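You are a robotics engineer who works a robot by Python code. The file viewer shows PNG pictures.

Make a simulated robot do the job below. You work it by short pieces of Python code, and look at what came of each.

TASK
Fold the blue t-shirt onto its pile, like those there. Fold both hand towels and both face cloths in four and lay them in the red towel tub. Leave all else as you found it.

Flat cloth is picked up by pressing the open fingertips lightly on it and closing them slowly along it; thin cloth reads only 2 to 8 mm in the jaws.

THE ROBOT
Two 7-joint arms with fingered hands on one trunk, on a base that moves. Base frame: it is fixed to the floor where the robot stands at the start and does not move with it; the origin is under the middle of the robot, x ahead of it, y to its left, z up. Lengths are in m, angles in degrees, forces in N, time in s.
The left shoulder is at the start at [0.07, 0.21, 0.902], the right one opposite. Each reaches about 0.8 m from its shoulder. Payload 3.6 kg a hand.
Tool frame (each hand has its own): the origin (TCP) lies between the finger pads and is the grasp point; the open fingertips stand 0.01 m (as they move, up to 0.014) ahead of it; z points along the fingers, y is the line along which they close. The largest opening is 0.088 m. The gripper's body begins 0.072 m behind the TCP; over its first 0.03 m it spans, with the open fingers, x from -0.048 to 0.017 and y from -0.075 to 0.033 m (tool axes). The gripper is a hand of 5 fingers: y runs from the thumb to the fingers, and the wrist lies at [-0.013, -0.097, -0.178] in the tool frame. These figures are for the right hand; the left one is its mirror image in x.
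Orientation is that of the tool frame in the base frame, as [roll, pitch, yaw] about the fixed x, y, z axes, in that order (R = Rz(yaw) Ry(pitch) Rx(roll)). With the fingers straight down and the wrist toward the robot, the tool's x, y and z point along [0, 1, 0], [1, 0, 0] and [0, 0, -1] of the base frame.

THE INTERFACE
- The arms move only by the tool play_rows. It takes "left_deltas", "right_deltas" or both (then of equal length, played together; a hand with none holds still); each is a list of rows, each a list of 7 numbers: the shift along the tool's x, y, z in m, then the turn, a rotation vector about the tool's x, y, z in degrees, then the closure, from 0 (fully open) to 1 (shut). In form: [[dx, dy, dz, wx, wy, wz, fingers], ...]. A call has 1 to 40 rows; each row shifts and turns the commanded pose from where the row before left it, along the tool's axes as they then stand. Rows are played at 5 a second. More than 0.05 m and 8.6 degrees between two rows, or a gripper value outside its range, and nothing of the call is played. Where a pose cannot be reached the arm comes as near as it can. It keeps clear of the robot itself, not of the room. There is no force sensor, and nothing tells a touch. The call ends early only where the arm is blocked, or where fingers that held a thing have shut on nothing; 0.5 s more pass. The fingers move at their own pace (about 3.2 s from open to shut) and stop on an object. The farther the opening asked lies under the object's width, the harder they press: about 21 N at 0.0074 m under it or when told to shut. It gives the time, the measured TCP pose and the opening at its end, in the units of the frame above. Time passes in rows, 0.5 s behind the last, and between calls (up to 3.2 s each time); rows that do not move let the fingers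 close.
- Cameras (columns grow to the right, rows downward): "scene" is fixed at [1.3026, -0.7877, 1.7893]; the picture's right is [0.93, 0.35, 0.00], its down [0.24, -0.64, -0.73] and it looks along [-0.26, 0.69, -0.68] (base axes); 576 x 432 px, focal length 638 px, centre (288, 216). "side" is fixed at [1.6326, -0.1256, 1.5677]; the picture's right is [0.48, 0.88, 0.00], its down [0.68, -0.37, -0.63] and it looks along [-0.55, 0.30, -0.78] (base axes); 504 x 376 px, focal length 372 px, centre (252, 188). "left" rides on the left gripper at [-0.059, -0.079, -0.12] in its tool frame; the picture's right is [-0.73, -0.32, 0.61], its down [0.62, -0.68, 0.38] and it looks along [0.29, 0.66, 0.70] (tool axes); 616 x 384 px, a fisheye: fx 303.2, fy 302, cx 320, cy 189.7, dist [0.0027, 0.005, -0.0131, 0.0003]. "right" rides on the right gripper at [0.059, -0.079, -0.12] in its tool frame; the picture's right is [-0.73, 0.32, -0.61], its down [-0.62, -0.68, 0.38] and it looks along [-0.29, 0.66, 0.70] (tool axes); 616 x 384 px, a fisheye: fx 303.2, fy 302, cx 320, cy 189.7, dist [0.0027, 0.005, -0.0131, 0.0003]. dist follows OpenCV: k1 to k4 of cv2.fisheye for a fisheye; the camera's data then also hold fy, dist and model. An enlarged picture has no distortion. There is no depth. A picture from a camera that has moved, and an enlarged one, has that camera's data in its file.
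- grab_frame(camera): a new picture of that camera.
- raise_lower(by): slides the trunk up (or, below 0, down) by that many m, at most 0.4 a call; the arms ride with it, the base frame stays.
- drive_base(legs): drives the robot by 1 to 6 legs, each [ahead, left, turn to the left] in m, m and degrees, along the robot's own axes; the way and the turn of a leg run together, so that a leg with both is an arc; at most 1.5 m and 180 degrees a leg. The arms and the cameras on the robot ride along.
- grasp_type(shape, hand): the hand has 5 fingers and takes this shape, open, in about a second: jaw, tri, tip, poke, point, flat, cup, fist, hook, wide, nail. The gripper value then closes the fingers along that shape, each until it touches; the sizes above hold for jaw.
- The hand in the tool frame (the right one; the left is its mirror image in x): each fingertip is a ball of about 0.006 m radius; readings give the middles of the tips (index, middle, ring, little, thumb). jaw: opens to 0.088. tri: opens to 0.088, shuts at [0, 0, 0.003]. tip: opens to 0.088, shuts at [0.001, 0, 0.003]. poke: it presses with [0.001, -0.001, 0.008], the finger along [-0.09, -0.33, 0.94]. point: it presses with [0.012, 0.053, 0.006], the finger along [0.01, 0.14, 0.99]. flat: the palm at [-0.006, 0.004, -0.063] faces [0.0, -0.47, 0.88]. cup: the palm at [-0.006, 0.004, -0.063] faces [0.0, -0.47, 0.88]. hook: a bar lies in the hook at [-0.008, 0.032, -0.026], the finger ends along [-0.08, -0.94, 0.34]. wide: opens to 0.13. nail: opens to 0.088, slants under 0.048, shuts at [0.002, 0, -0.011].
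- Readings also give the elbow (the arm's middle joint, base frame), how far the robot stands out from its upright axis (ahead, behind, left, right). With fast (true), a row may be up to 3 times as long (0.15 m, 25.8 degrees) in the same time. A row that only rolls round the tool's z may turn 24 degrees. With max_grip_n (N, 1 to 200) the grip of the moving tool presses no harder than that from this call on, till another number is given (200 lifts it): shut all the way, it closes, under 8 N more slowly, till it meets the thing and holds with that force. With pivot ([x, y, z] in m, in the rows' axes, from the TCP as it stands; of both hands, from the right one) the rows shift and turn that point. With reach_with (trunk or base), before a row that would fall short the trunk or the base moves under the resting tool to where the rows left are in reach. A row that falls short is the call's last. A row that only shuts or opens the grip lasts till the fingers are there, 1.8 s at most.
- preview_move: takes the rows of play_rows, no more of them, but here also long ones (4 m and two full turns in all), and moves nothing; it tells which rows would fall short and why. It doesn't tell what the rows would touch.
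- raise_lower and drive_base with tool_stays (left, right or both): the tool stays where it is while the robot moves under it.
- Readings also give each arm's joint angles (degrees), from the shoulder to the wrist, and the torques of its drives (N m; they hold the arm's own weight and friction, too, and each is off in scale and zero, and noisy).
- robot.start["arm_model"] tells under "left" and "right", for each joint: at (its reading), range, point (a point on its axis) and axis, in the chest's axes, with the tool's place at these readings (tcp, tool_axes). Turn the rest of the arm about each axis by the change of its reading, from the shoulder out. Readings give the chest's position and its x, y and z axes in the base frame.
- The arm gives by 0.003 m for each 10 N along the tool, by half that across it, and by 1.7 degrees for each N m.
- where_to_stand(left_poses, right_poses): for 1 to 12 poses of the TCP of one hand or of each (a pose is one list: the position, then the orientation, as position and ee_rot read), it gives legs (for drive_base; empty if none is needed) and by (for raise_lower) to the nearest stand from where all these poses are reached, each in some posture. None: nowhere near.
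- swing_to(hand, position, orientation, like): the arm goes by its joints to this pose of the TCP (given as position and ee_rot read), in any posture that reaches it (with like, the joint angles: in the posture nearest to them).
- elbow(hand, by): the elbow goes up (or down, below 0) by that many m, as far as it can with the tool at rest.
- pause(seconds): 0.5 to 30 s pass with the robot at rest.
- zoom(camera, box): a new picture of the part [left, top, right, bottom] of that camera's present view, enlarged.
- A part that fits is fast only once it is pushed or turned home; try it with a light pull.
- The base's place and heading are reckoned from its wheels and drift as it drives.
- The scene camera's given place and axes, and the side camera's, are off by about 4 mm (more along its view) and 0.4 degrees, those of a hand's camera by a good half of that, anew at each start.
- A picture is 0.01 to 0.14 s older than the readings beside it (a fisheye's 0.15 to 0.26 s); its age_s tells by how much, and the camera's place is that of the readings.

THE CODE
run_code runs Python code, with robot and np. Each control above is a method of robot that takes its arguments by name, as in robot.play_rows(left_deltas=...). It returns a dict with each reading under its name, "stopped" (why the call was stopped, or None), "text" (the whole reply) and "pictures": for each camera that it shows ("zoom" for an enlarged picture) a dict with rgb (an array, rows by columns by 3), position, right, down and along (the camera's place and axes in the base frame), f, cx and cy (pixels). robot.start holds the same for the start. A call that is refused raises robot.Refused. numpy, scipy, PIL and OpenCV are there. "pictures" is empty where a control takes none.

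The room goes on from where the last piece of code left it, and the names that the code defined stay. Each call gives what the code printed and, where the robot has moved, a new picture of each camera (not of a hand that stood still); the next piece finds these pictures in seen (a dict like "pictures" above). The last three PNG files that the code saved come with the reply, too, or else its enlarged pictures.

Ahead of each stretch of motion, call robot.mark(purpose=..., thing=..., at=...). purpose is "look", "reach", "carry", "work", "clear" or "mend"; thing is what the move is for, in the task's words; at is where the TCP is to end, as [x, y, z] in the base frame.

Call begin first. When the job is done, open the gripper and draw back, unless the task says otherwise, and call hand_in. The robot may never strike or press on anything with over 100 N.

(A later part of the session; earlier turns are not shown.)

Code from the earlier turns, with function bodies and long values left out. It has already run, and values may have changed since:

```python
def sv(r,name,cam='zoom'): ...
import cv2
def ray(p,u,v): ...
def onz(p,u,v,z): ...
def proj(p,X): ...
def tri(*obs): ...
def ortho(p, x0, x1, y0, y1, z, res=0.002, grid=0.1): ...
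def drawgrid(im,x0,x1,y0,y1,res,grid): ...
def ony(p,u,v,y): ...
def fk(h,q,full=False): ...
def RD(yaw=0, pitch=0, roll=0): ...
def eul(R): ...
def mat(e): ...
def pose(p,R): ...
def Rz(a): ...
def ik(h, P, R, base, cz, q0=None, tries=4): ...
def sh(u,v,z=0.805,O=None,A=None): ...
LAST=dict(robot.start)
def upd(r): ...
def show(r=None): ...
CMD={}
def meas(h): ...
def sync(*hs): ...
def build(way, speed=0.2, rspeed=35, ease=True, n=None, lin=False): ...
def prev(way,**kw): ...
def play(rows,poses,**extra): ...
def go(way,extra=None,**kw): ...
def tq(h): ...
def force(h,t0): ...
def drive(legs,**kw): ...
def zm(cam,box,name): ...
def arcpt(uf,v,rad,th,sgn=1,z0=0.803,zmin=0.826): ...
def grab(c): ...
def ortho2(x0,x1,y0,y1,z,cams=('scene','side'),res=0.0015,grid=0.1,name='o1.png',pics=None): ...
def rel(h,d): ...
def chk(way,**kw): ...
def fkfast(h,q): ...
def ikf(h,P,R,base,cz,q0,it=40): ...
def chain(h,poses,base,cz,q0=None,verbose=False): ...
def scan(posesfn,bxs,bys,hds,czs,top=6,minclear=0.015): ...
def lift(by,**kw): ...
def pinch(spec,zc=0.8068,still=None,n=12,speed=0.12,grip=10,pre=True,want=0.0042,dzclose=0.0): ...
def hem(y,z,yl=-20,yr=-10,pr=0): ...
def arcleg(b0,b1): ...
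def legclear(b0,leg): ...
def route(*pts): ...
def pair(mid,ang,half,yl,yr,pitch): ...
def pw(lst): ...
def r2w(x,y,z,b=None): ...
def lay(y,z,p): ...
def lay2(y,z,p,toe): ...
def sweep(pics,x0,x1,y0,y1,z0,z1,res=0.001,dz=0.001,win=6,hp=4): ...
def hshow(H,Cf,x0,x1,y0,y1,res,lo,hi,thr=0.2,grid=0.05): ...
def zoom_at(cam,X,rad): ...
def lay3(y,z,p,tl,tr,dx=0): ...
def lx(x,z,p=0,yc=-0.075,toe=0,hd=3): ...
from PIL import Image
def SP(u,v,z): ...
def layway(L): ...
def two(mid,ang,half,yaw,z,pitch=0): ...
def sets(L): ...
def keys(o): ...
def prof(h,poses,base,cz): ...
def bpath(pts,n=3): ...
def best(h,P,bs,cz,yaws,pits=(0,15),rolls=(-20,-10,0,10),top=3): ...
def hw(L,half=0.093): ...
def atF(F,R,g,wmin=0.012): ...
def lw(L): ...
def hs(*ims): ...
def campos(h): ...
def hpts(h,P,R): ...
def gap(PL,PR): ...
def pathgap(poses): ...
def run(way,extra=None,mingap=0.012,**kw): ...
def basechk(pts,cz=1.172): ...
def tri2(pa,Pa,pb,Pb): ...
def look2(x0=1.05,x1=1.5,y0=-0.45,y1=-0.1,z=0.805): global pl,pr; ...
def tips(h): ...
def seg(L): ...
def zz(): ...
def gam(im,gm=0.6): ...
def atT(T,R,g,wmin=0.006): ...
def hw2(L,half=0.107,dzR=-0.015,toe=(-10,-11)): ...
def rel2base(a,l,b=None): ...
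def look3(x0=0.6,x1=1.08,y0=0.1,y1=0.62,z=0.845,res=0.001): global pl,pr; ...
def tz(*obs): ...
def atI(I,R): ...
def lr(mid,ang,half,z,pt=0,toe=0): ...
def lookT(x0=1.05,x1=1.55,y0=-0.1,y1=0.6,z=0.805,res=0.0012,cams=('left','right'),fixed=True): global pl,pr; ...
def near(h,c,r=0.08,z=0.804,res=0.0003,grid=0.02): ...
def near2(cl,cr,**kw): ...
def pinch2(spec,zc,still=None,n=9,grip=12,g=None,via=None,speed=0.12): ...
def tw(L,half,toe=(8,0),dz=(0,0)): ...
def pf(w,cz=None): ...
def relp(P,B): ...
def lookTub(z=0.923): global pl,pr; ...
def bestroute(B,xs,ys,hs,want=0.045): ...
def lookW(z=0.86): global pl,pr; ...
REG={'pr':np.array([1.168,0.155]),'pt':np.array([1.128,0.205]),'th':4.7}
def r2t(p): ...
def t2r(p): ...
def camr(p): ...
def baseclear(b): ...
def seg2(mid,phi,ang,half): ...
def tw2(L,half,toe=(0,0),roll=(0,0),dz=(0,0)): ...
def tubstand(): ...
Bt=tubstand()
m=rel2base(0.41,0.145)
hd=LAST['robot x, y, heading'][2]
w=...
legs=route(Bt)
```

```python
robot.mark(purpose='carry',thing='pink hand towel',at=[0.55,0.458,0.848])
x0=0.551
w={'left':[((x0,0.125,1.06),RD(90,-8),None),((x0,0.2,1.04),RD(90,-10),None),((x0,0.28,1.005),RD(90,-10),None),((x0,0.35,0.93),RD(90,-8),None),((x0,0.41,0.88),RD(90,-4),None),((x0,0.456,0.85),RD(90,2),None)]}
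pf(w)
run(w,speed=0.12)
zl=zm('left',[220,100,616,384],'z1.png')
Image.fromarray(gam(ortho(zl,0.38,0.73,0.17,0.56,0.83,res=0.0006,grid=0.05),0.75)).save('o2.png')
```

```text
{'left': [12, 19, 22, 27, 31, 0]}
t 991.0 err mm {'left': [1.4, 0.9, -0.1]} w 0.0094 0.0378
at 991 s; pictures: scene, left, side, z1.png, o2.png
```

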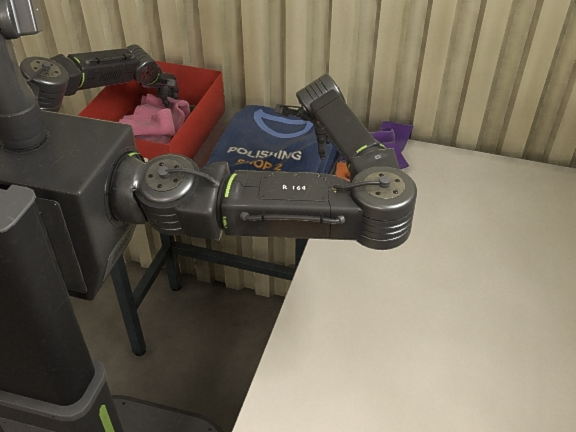

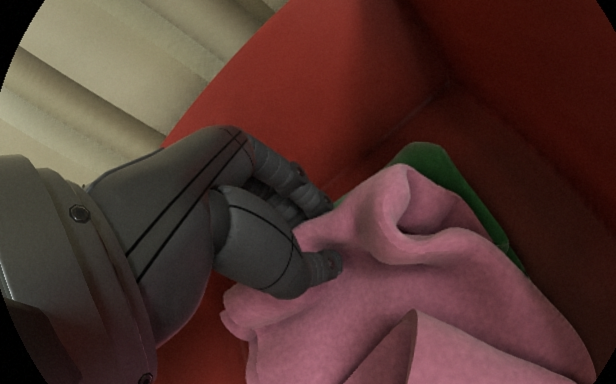

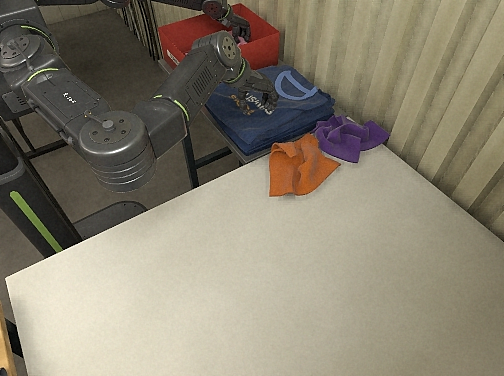

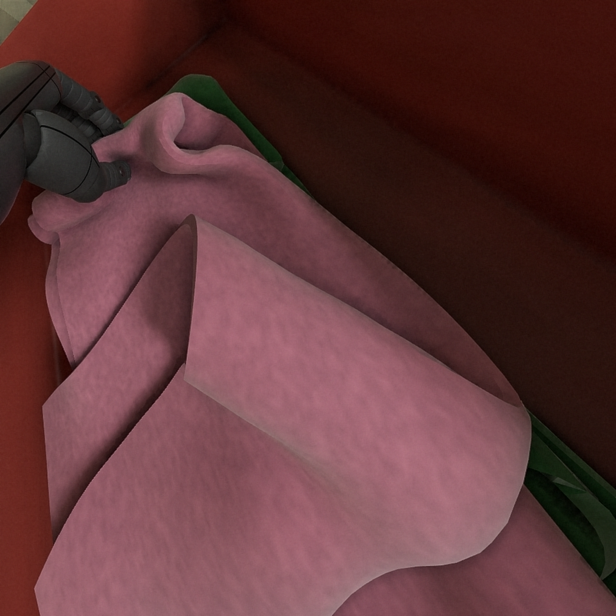

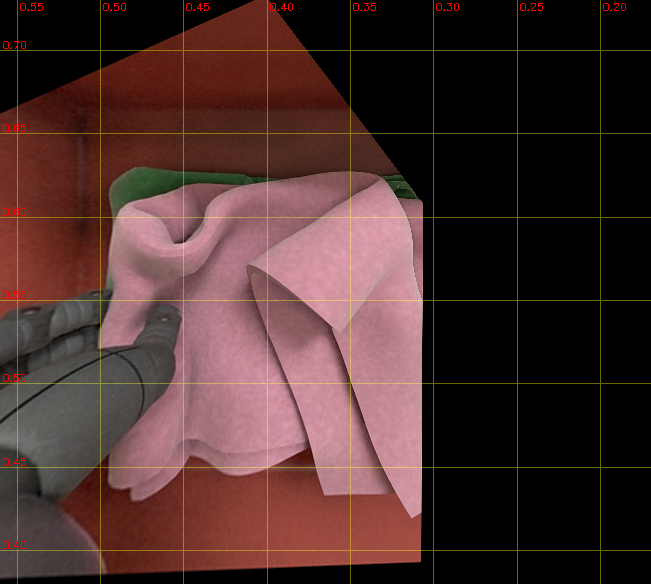

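```python
robot.mark(purpose='mend',thing='pink hand towel',at=[0.55,0.125,1.13])
w={'left':[((x0,0.40,0.93),RD(90,2),None),((x0,0.33,1.05),RD(90,2),None),((x0,0.27,1.15),RD(90,2),None),((x0,0.13,1.15),RD(90,-2),None)]}
pf(w)
run(w,speed=0.15)
zl=zm('left',[200,100,520,384],'z1.png'); print(LAST['left_fingertips']); zm('side',[90,0,200,85],'z3.png');zm('scene',[15,10,200,160],'z4.png');
```

```text
{'left': [32, 24, 20, 13]}
t 995.2 err mm {'left': [-0.1, 0.6, -0.6]} w 0.0094 0.0378
[[-0.0048, 0.0099, 0.003], [0.009, 0.0123, 0.0039], [0.0238, 0.0074, 0.0], [0.0344, 0.0083, -0.0105], [0.0048, -0.0081, 0.0007]]
at 996 s; pictures: scene, left, side, z1.png, z3.png, z4.png
```

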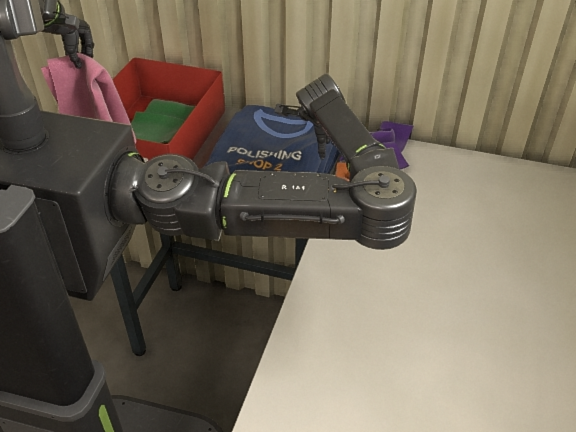

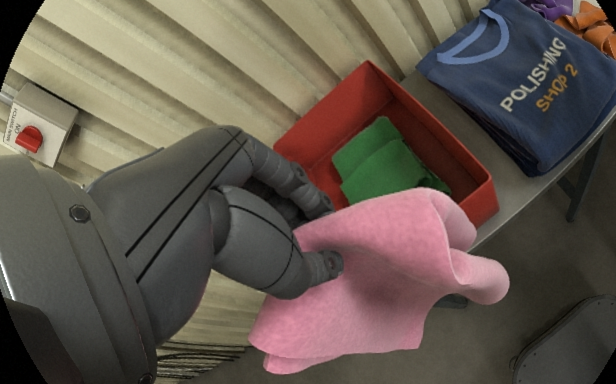

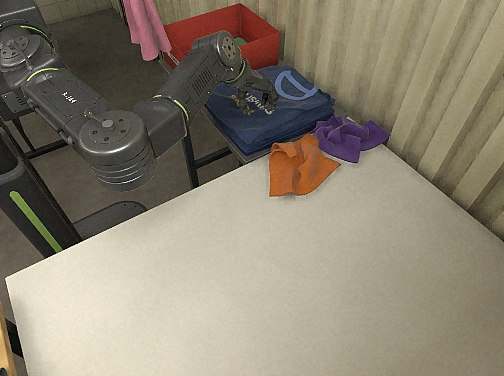

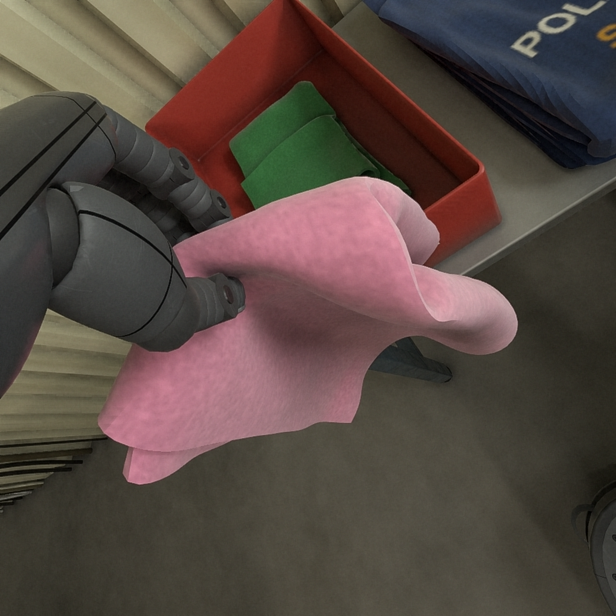

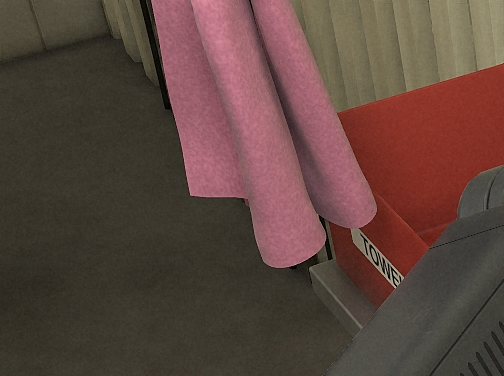

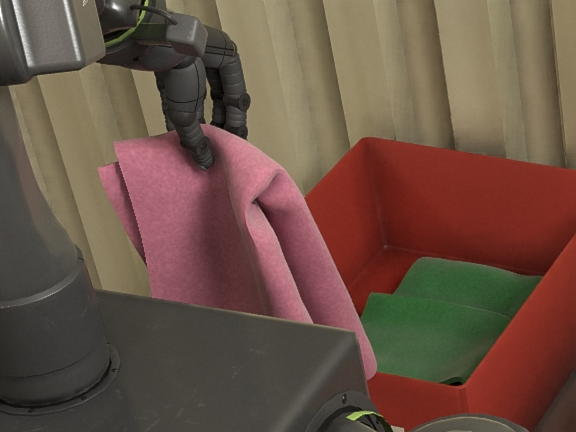

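```python
zg=zm('left',[315,100,475,230],'z1.png'); Image.fromarray(gam(zg['rgb'],0.6)).save('z1.png')
zc=zm('scene',[120,90,205,150],'z2.png'); Image.fromarray(gam(zc['rgb'],0.6)).save('z2.png')
Image.fromarray(gam(ortho(zg,0.38,0.73,0.17,0.56,0.82,res=0.0006,grid=0.05),0.6)).save('o2.png')
```

```text
at 1000 s; pictures: z1.png, z2.png, o2.png
```

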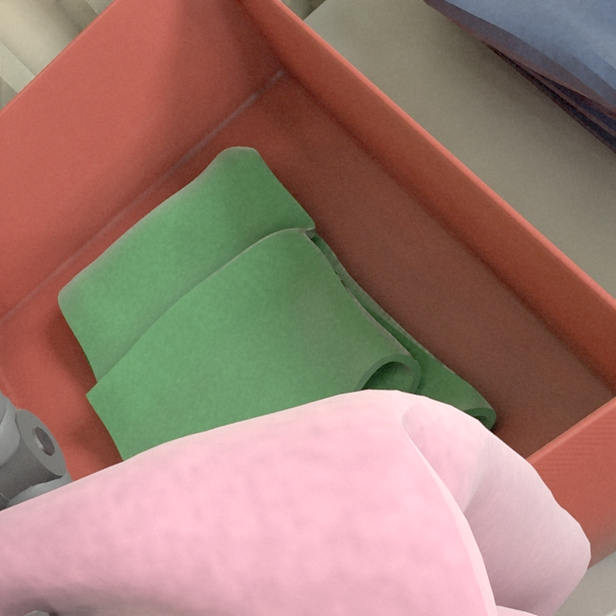

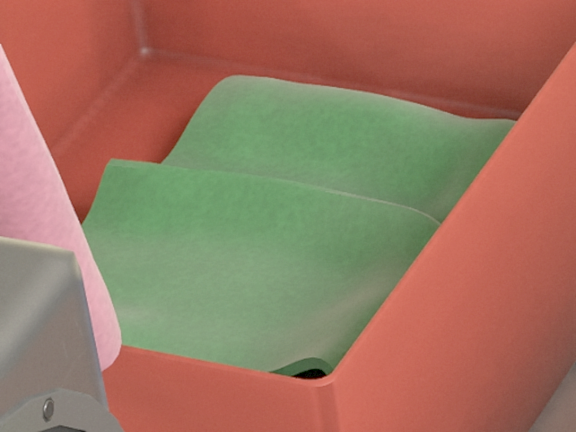

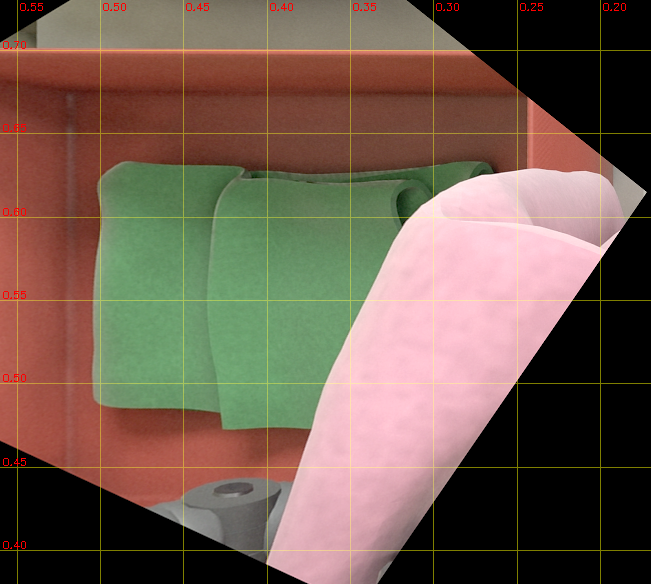

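```python
x0=0.552
w={'left':[((x0,0.30,1.16),RD(90,10),None),((x0,0.46,1.14),RD(90,22),None),((x0,0.485,1.04),RD(90,22),None)]}
w2={'left':[((x0,0.425,1.005),RD(90,8),None),((x0,0.36,0.955),RD(90,-8),None),((x0,0.30,0.895),RD(90,-20),None),((x0,0.268,0.858),RD(90,-26),None)]}
pf(w); pf(w2); print(chk({'left':w['left']+w2['left']})[0])
print(np.round(onz(zg,283,72,0.803),3),np.round(onz(zg,612,396,0.803),3))
```

```text
{'left': [22, 35, 36]}
{'left': [32, 26, 24, 23]}
True
[0.676 0.535 0.803] [0.673 0.252 0.803]
at 1001 s; pictures: scene, side
```

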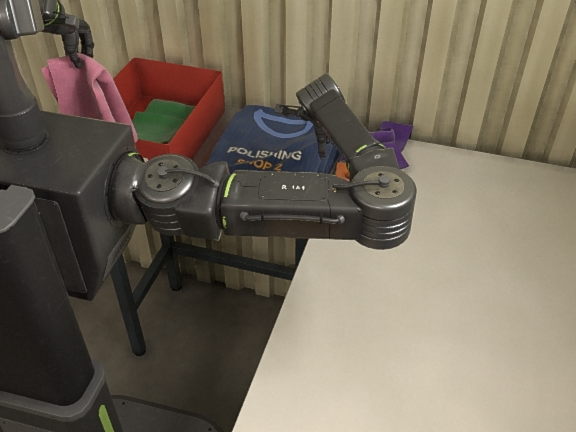

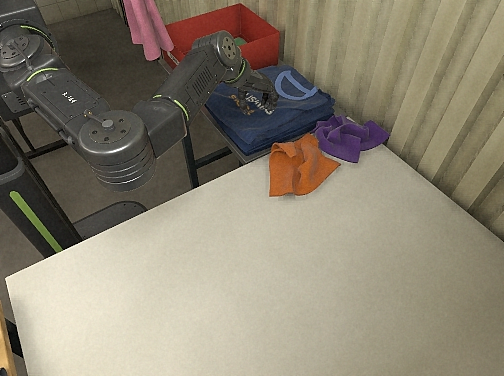

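```python
robot.mark(purpose='carry',thing='pink hand towel',at=[0.552,0.268,0.858])
w={'left':[((x0,0.30,1.16),RD(90,8),None),((x0,0.415,1.15),RD(90,14),None),((x0,0.44,1.10),RD(90,15),None),((x0,0.485,1.055),RD(90,17),None)]}
pf(w); run(w,speed=0.16)
zl=zm('left',[200,100,560,384],'z1.png'); zc=zm('scene',[90,0,230,150],'z2.png'); zs=zm('side',[170,0,290,90],'z3.png')
```

```text
{'left': [21, 28, 32, 29]}
t 1004.1 err mm {'left': [0.8, 0.1, -0.1]} w 0.0094 0.0378
at 1005 s; pictures: scene, left, side, z1.png, z2.png, z3.png
```

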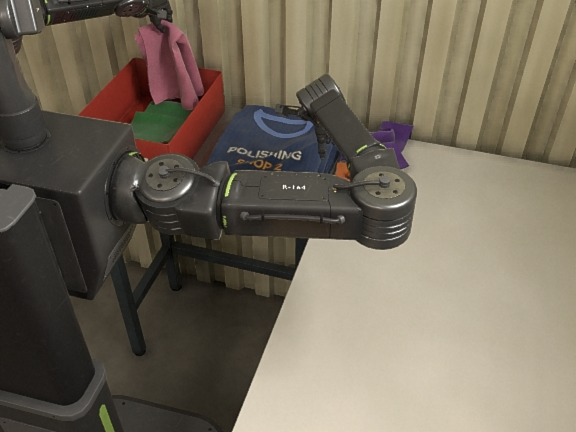

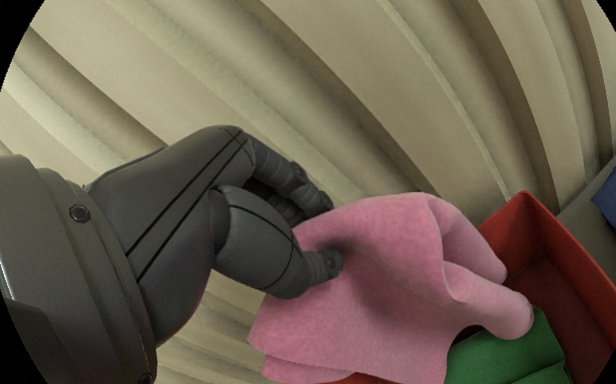

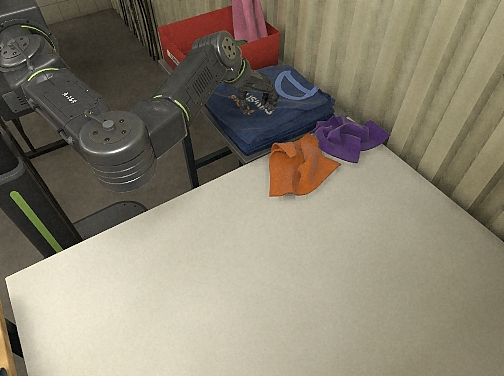

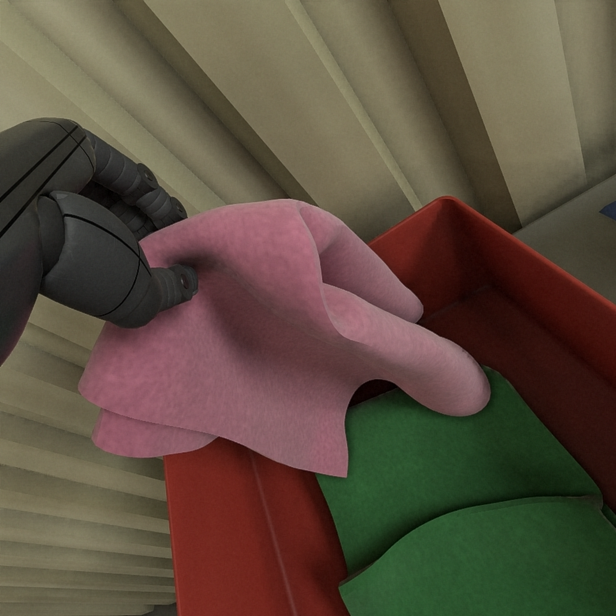

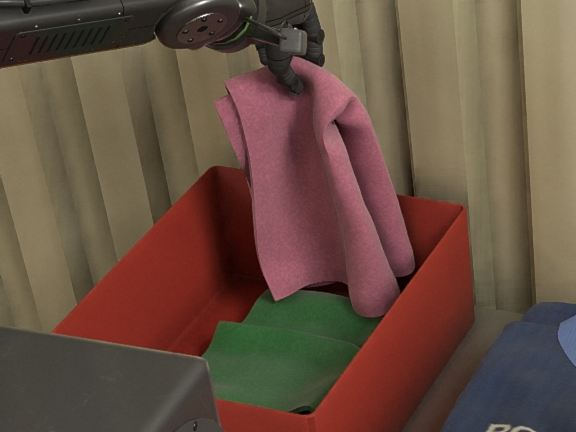

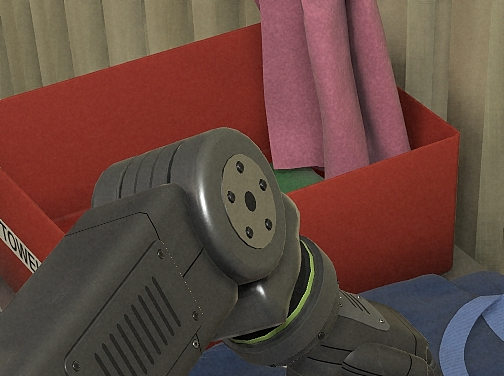

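```python
w2={'left':[((x0,0.478,1.025),RD(90,14),None),((x0,0.425,0.998),RD(90,4),None),((x0,0.36,0.952),RD(90,-8),None),((x0,0.30,0.897),RD(90,-20),None),((x0,0.268,0.862),RD(90,-26),None)]}
run(w2,speed=0.11)
zl=zm('left',[200,20,560,384],'z1.png'); zc=zm('scene',[90,50,230,150],'z2.png')
pl=grab('left'); Image.fromarray(gam(ortho(pl,0.38,0.73,0.17,0.56,0.835,res=0.0006,grid=0.05),0.7)).save('o2.png')
```

```text
t 1008.4 err mm {'left': [0.6, 0.6, 0.0]} w 0.0086 0.0378
at 1008 s; pictures: scene, left, side, z1.png, z2.png, o2.png
```

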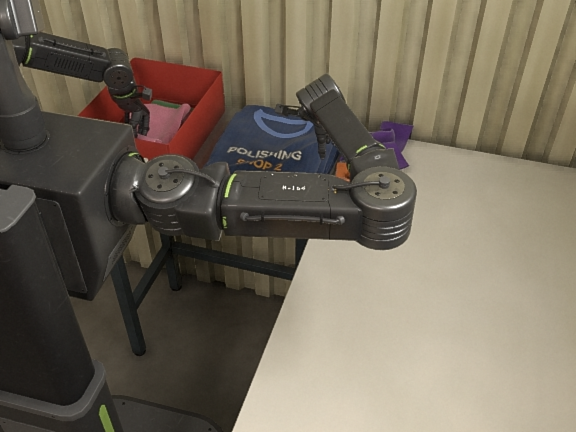

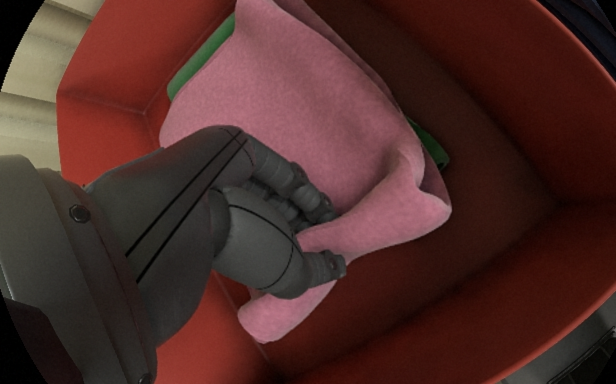

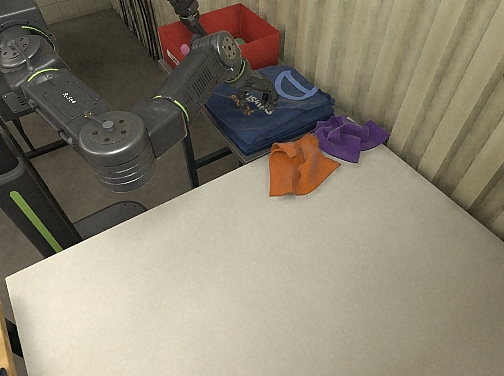

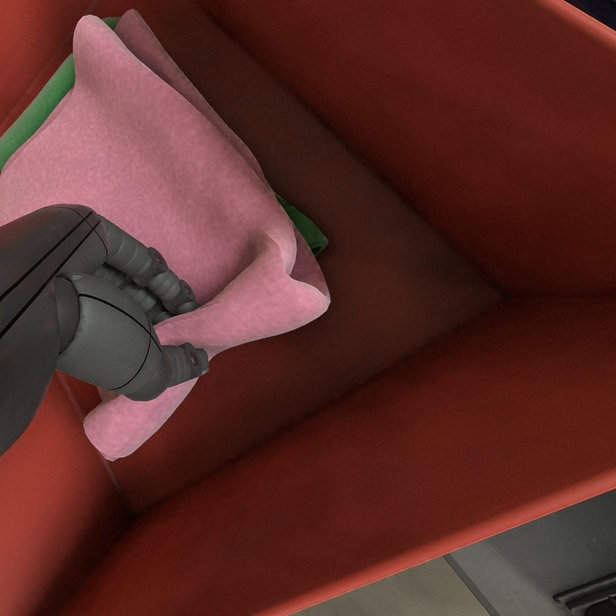

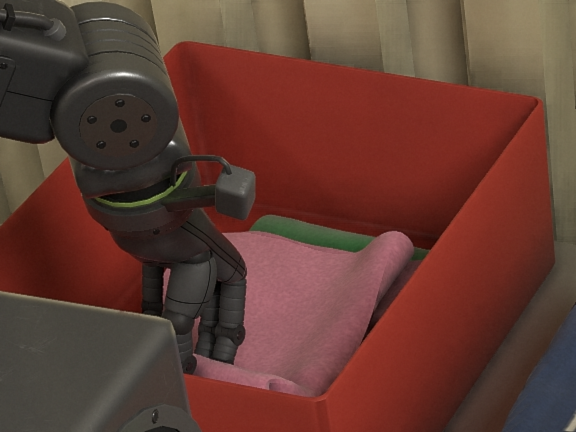

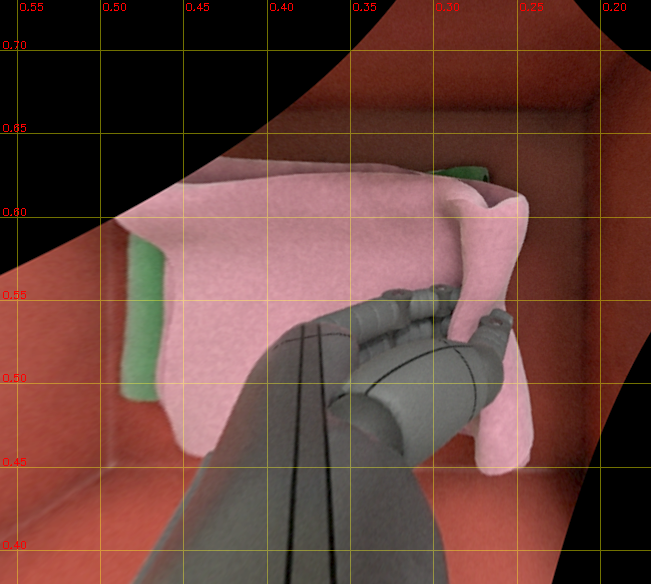

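```python
R=RD(90,-26)
go({'left':[((x0,0.262,0.850),R,None)]},n=2,ease=False)
robot.mark(purpose='clear',thing='pink hand towel',at=[0.55,0.27,0.99])
Fp=np.array([x0,0.262,0.850])+R@np.array([0,0.011,0.003]); g=0.68; R2=RD(90,-30)
w={'left':[(atF(Fp,R2,g),R2,g),(atF(Fp+[0,-0.008,0.012],R2,g),R2,g),(atF(Fp+[0,-0.003,0.06],R2,g),R2,g),((x0,0.28,0.99),RD(90,-12),0.6)]}
pf(w); print([np.round(x[0],3) for x in w['left']])
run(w,speed=0.12)
zl=zm('left',[220,20,560,360],'z1.png'); zc=zm('scene',[90,50,230,150],'z2.png')
pl=grab('left'); Image.fromarray(gam(ortho(pl,0.38,0.73,0.17,0.56,0.83,res=0.0006,grid=0.05),0.7)).save('o2.png')
```

```text
t 1009.3 err mm {'left': [0.6, 0.7, 0.5]} w 0.0086 0.0378
{'left': [21, 21, 19, 22]}
[array([0.552, 0.255, 0.855]), array([0.552, 0.247, 0.867]), array([0.552, 0.252, 0.915]), array([0.552, 0.28 , 0.99 ])]
t 1012.5 err mm {'left': [0.9, 0.7, 0.7]} w 0.0335 0.0378
at 1012 s; pictures: scene, left, side, z1.png, z2.png, o2.png
```

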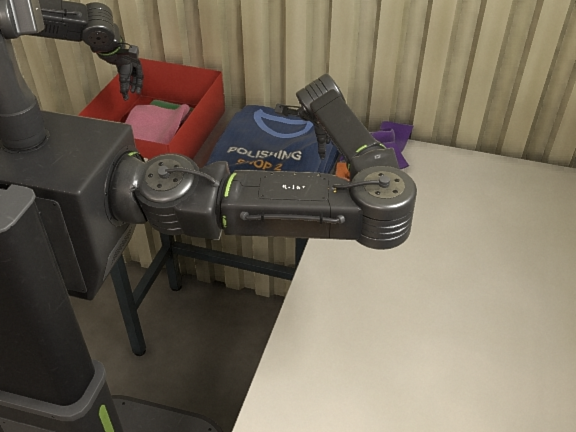

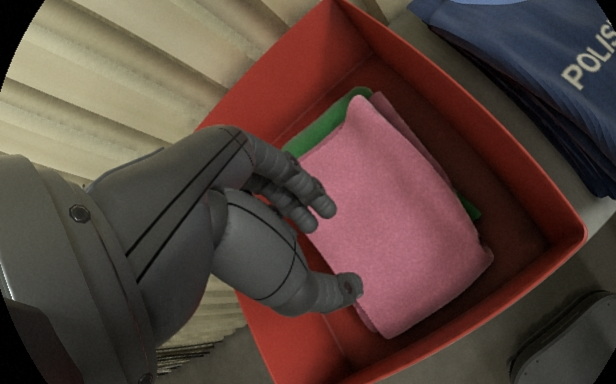

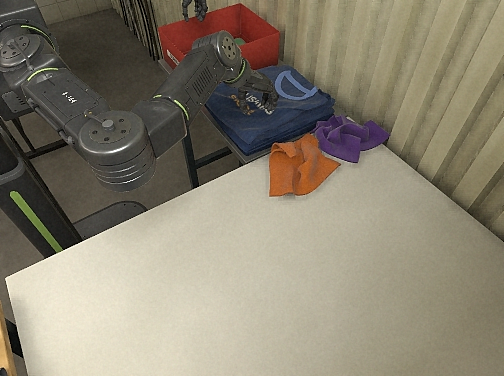

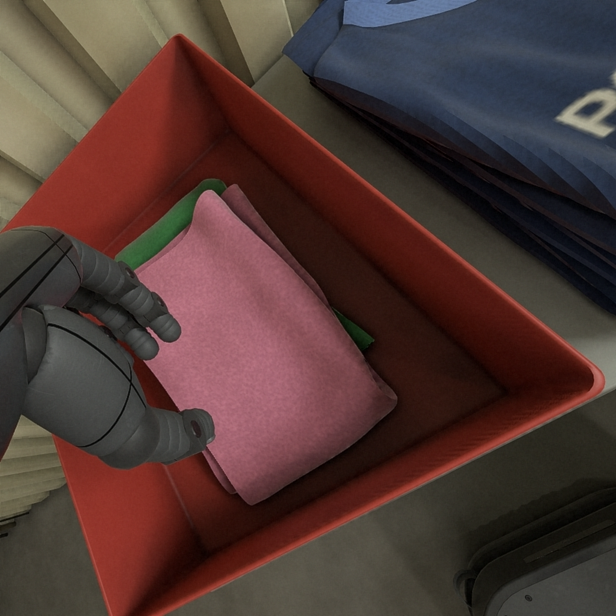

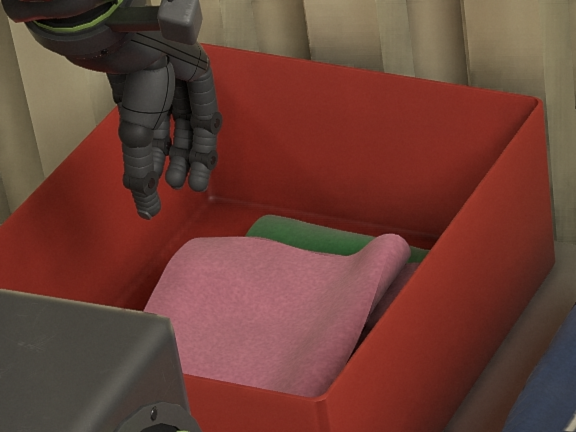

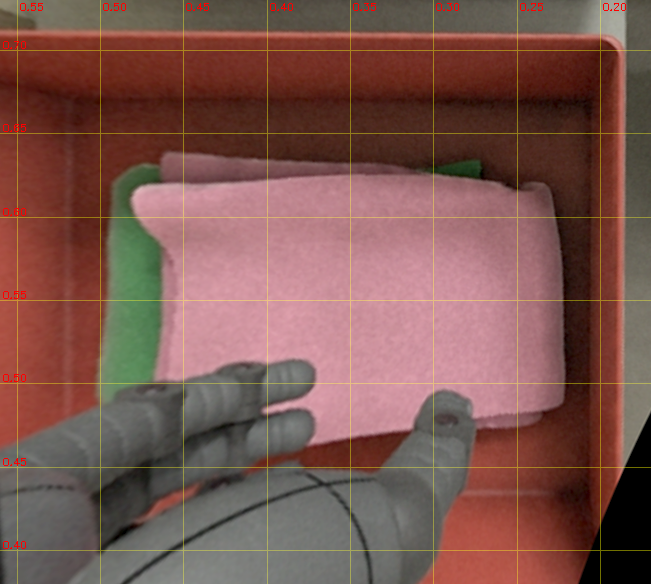

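```python
pr=grab('right')
Image.fromarray(ortho(pr,0.98,1.30,0.10,0.45,0.804,res=0.0005,grid=0.05)).save('o2.png')
zo=zm('right',[200,130,400,384],'z1.png'); zo2=zm('side',[260,125,350,205],'z2.png')
print(np.round(onz(pr,281,361,0.804),4))
```

```text
[1.1608 0.1646 0.804 ]
at 1012 s; pictures: o2.png, z1.png, z2.png
```

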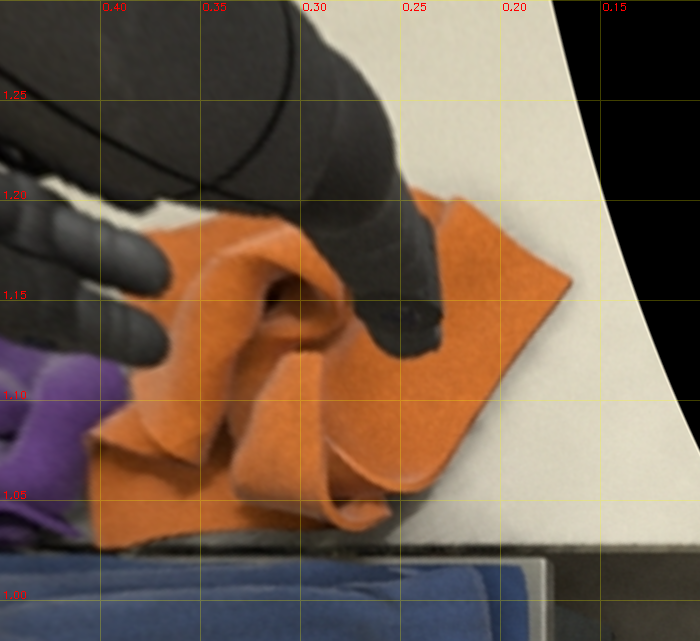

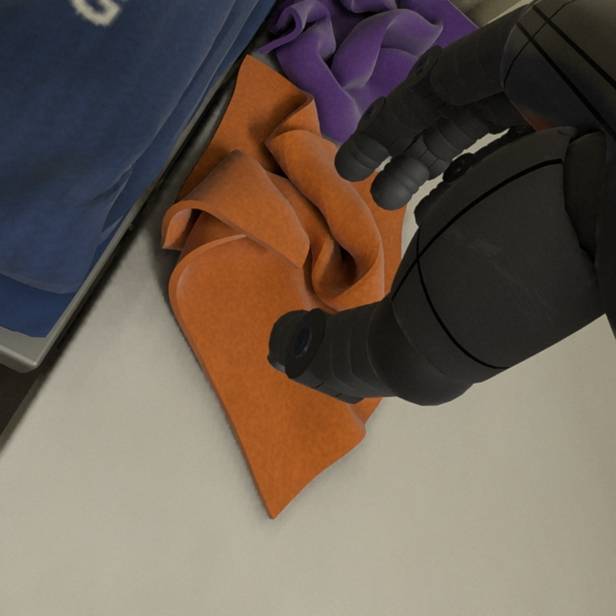

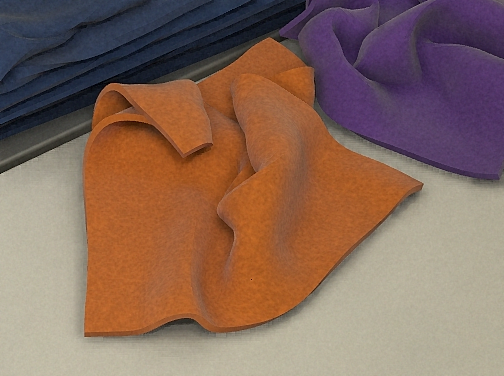

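```python
robot.mark(purpose='reach',thing='orange face cloth',at=[1.157,0.19,0.81])
R1=RD(90,1.5); g2=0.44
c=atF([1.158,0.2165,0.804],R1,g2); print(c)
w={'right':[((1.14,0.18,0.88),R1,g2)]}
pf({'right':w['right']+[(c,R1,g2)]})
run(w,speed=0.18)
pr=grab('right'); Image.fromarray(near('right',(1.16,0.2),r=0.08,z=0.804)).save('o2.png')
```

```text
[1.158  0.1858 0.8062]
{'right': [24, 31]}
t 1015.0 err mm {'right': [0.0, 0.3, -0.1]} w 0.0335 0.0495
at 1015 s; pictures: scene, right, side, o2.png
```

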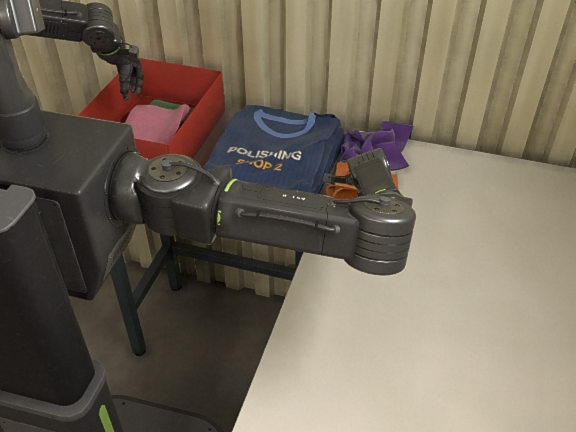

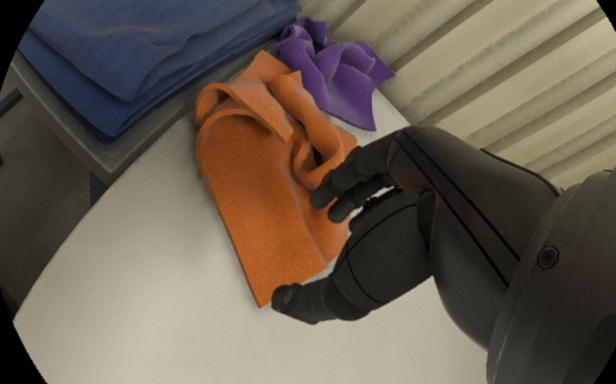

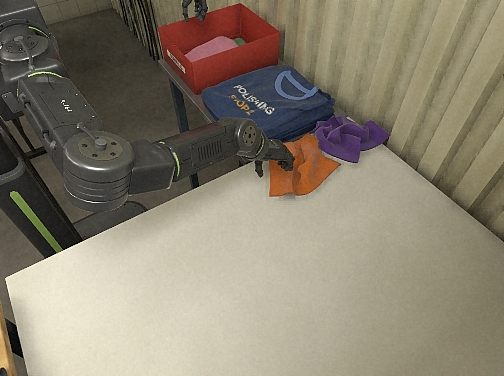

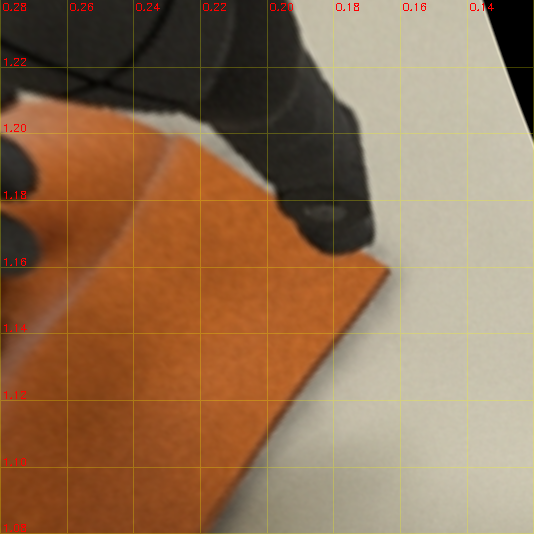

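```python
c=atF([1.158,0.215,0.804],R1,g2)
pinch2({'right':(c[:2],R1)},c[2],still={'right':1},n=10,grip=14,g=g2)
robot.mark(purpose='carry',thing='orange face cloth',at=[1.08,0.26,1.26])
p=CMD['right'][0].copy()
run({'right':[(p+[0,0.003,0.05],None,None),(p+[-0.02,0.03,0.14],RD(88,5),None)]},speed=0.14)
zr=zm('right',[200,120,400,320],'z1.png'); print(LAST['right_fingertips'])
```

```text
t 1016.3 err mm {'right': [-0.3, 0.8, 0.7]} w 0.0335 0.0495
t 1017.4 err mm {'right': [-0.6, 1.5, 4.8]} w 0.0335 0.0495
press {'right': array([1.2, 0.1, 9.9])}
t 1019.8 err mm {'right': [-1.0, 0.7, 4.2]} w 0.0335 0.0125
closed {'right': array([-0.6, -1.8,  7.2])}
right [1.157, 0.2046, 0.8104] [[0.0046, 0.009, 0.0028], [-0.0085, 0.009, 0.0021], [-0.0223, 0.0061, 0.0003], [-0.0363, 0.0094, -0.0099], [0.0017, -0.0046, 0.0002]]
t 1021.9 err mm {'right': [0.0, 1.2, -0.5]} w 0.0335 0.009
[[0.0059, 0.0089, 0.0031], [-0.009, 0.0101, 0.0032], [-0.0227, 0.0046, 0.0014], [-0.0358, 0.0065, -0.0103], [0.0019, -0.0047, 0.0006]]
at 1022 s; pictures: scene, right, side, z1.png
```

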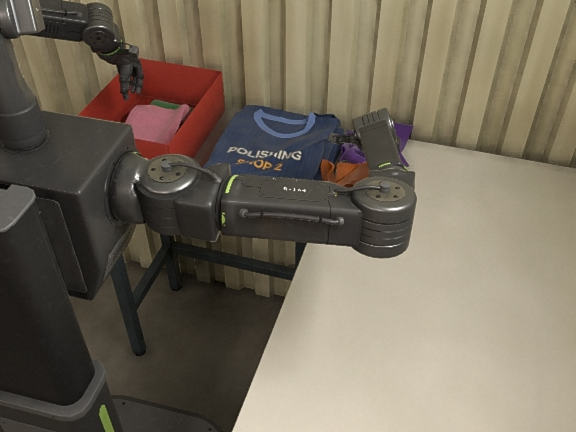

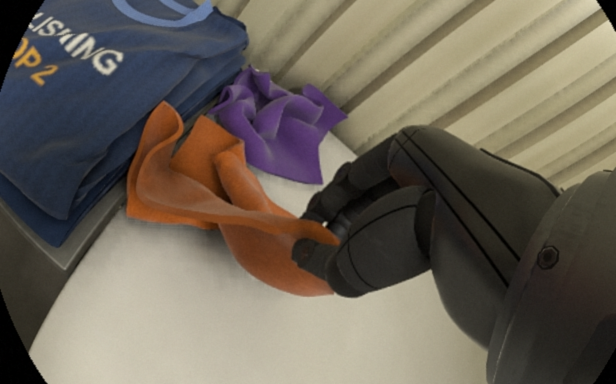

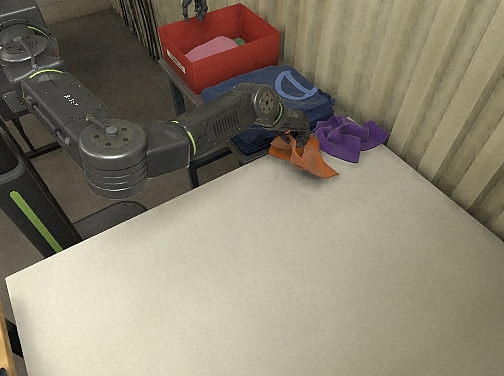

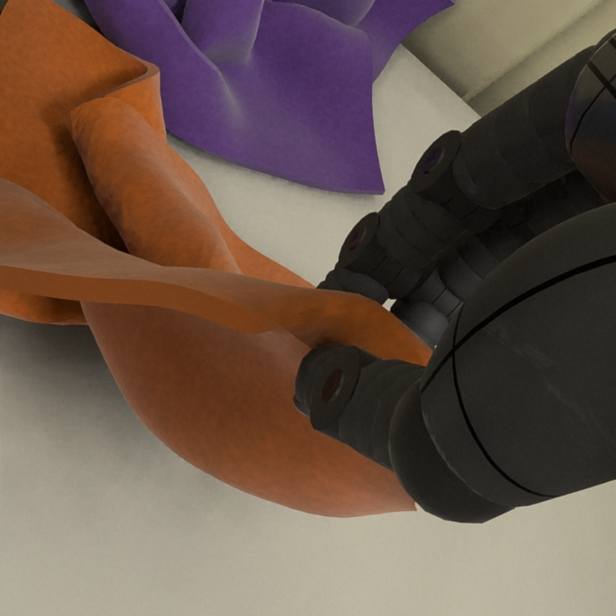

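```python
w={'right':[((1.12,0.26,1.12),RD(86,14),None),((1.08,0.25,1.265),RD(86,32),None)],'left':[((0.55,0.25,1.02),RD(88,-8),None),((0.53,0.20,1.04),RD(80,0),0.4)]}
pf(w); run(w,speed=0.2)
b=LAST['robot x, y, heading']
for B in ([b[0],b[1],20],[b[0]-0.01,b[1]+0.03,18],[b[0],b[1]+0.06,15]): route(B)
```

```text
{'right': [22, 17], 'left': [22, 21]}
t 1025.5 err mm {'right': [-0.2, 0.3, -0.9], 'left': [0.8, 1.1, 0.3]} w 0.0546 0.0086
leg [  0.    0.  -72.1] clear 0.036
leg [  0.02    0.027 -74.1  ] clear 0.058
leg [  0.052   0.038 -77.1  ] clear 0.064
at 1026 s; pictures: scene, right, left, side
```

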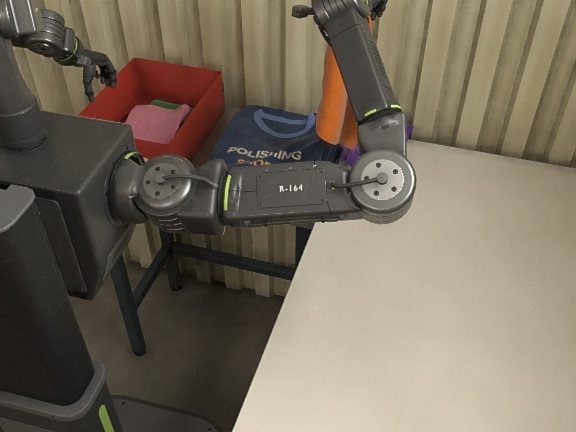

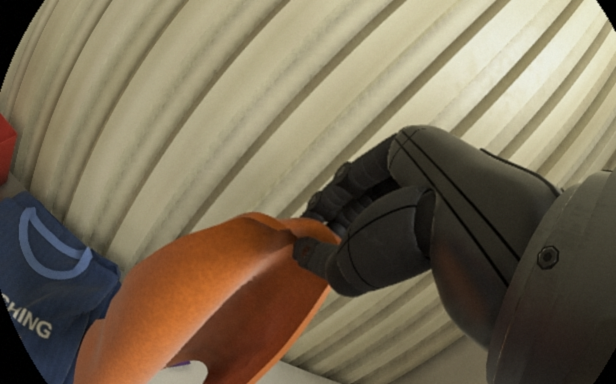

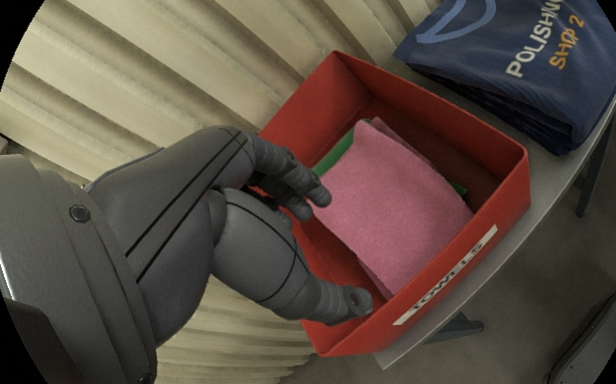

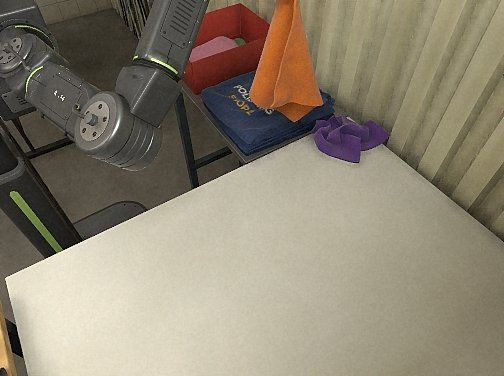

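```python
robot.mark(purpose='carry',thing='orange face cloth',at=[1.23,-0.17,1.265])
drive(route([b[0],b[1]+0.06,15]))
show()
hd=LAST['robot x, y, heading'][2]
w={'right':[(np.r_[rel2base(0.54,-0.10),1.265],RD(hd+5,32),None)]}
pf(w); run(w,speed=0.16)
robot.pause(seconds=0.5)
zl=zm('left',[380,0,616,200],'z1.png'); zs=zm('side',[0,60,260,376],'z2.png'); zc=zm('scene',[280,100,520,400],'z3.png')
```

```text
leg [  0.052   0.038 -77.1  ] clear 0.064
drive -> [0.6935, -0.2262, 14.0] t 1029.5 stopped None w 0.0546 0.007
left [1.137, 0.0321, 1.0402] [-179.9, 0.0, 91.6] w 0.0546 q [125.7, 49.1, -122.1, 123.9, 71.5, -56.4, 69.1] elb [0.841, 0.249, 1.287]
right [1.2983, -0.4947, 1.2642] [148.0, 0.2, 97.8] w 0.007 q [117.1, 83.2, -81.0, 111.9, -113.6, 65.1, -142.7] elb [0.938, -0.693, 1.205]
base [0.6935, -0.2262, 14.0] chest [0.6965, -0.2267, 1.1714] t 1029.5 stopped None
{'right': [18]}
t 1033.3 err mm {'right': [0.4, -0.7, 0.1]} w 0.0546 0.007
at 1035 s; pictures: scene, right, left, side, z1.png, z2.png, z3.png
```

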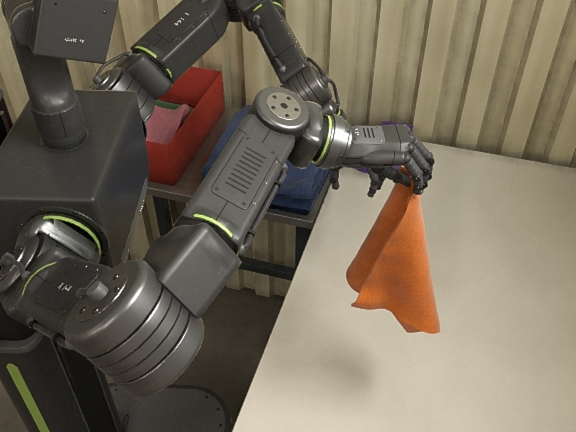

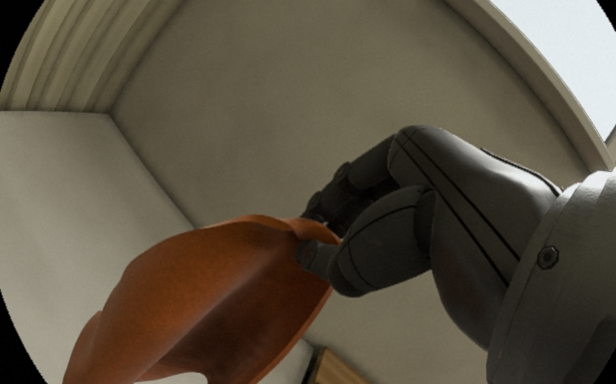

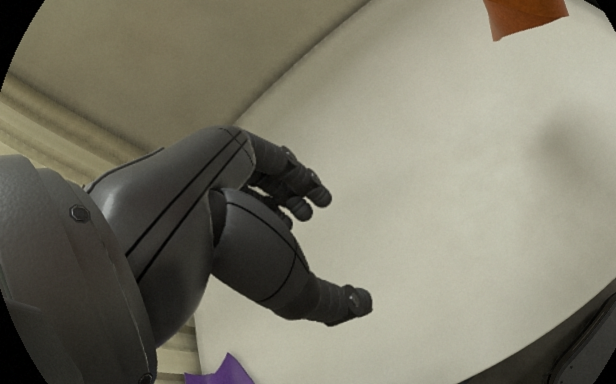

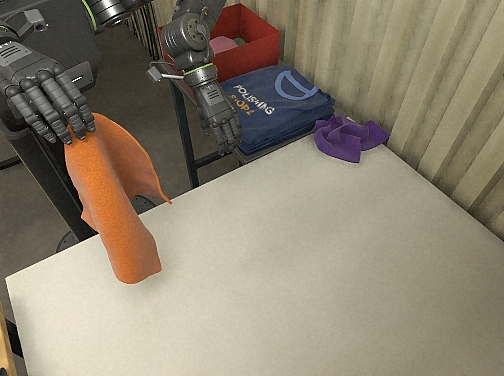

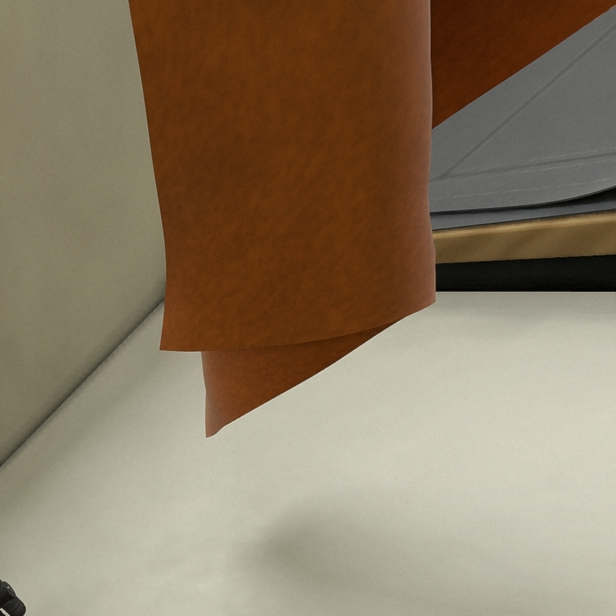

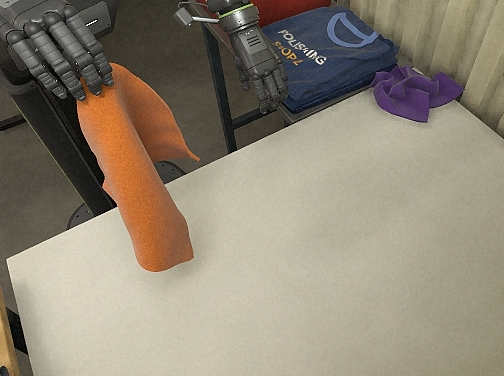

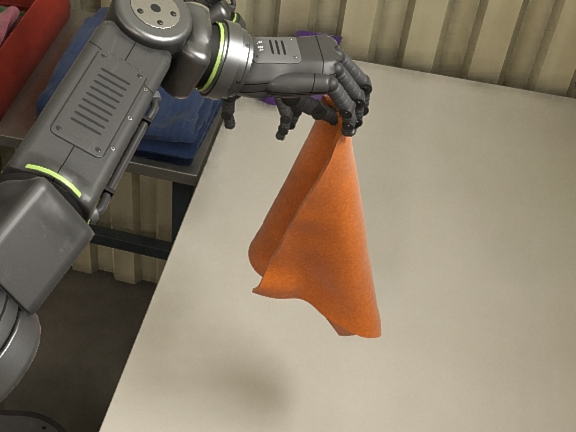

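```python
zs=zm('side',[130,100,260,230],'z2.png'); zz_=camr(zs)
im=zs['rgb'].copy()
for u,v in proj(zz_,tips('left')): cv2.circle(im,(int(u),int(v)),3,(255,255,0),-1)
Image.fromarray(im).save('z2.png'); print(proj(zz_,tips('left')).round(0).tolist())
zl=zm('left',[380,0,616,200],'z1.png')
```

```text
[[333.0, 143.0], [352.0, 136.0], [367.0, 125.0], [384.0, 107.0], [292.0, 88.0]]
at 1039 s; pictures: z2.png, z1.png
```

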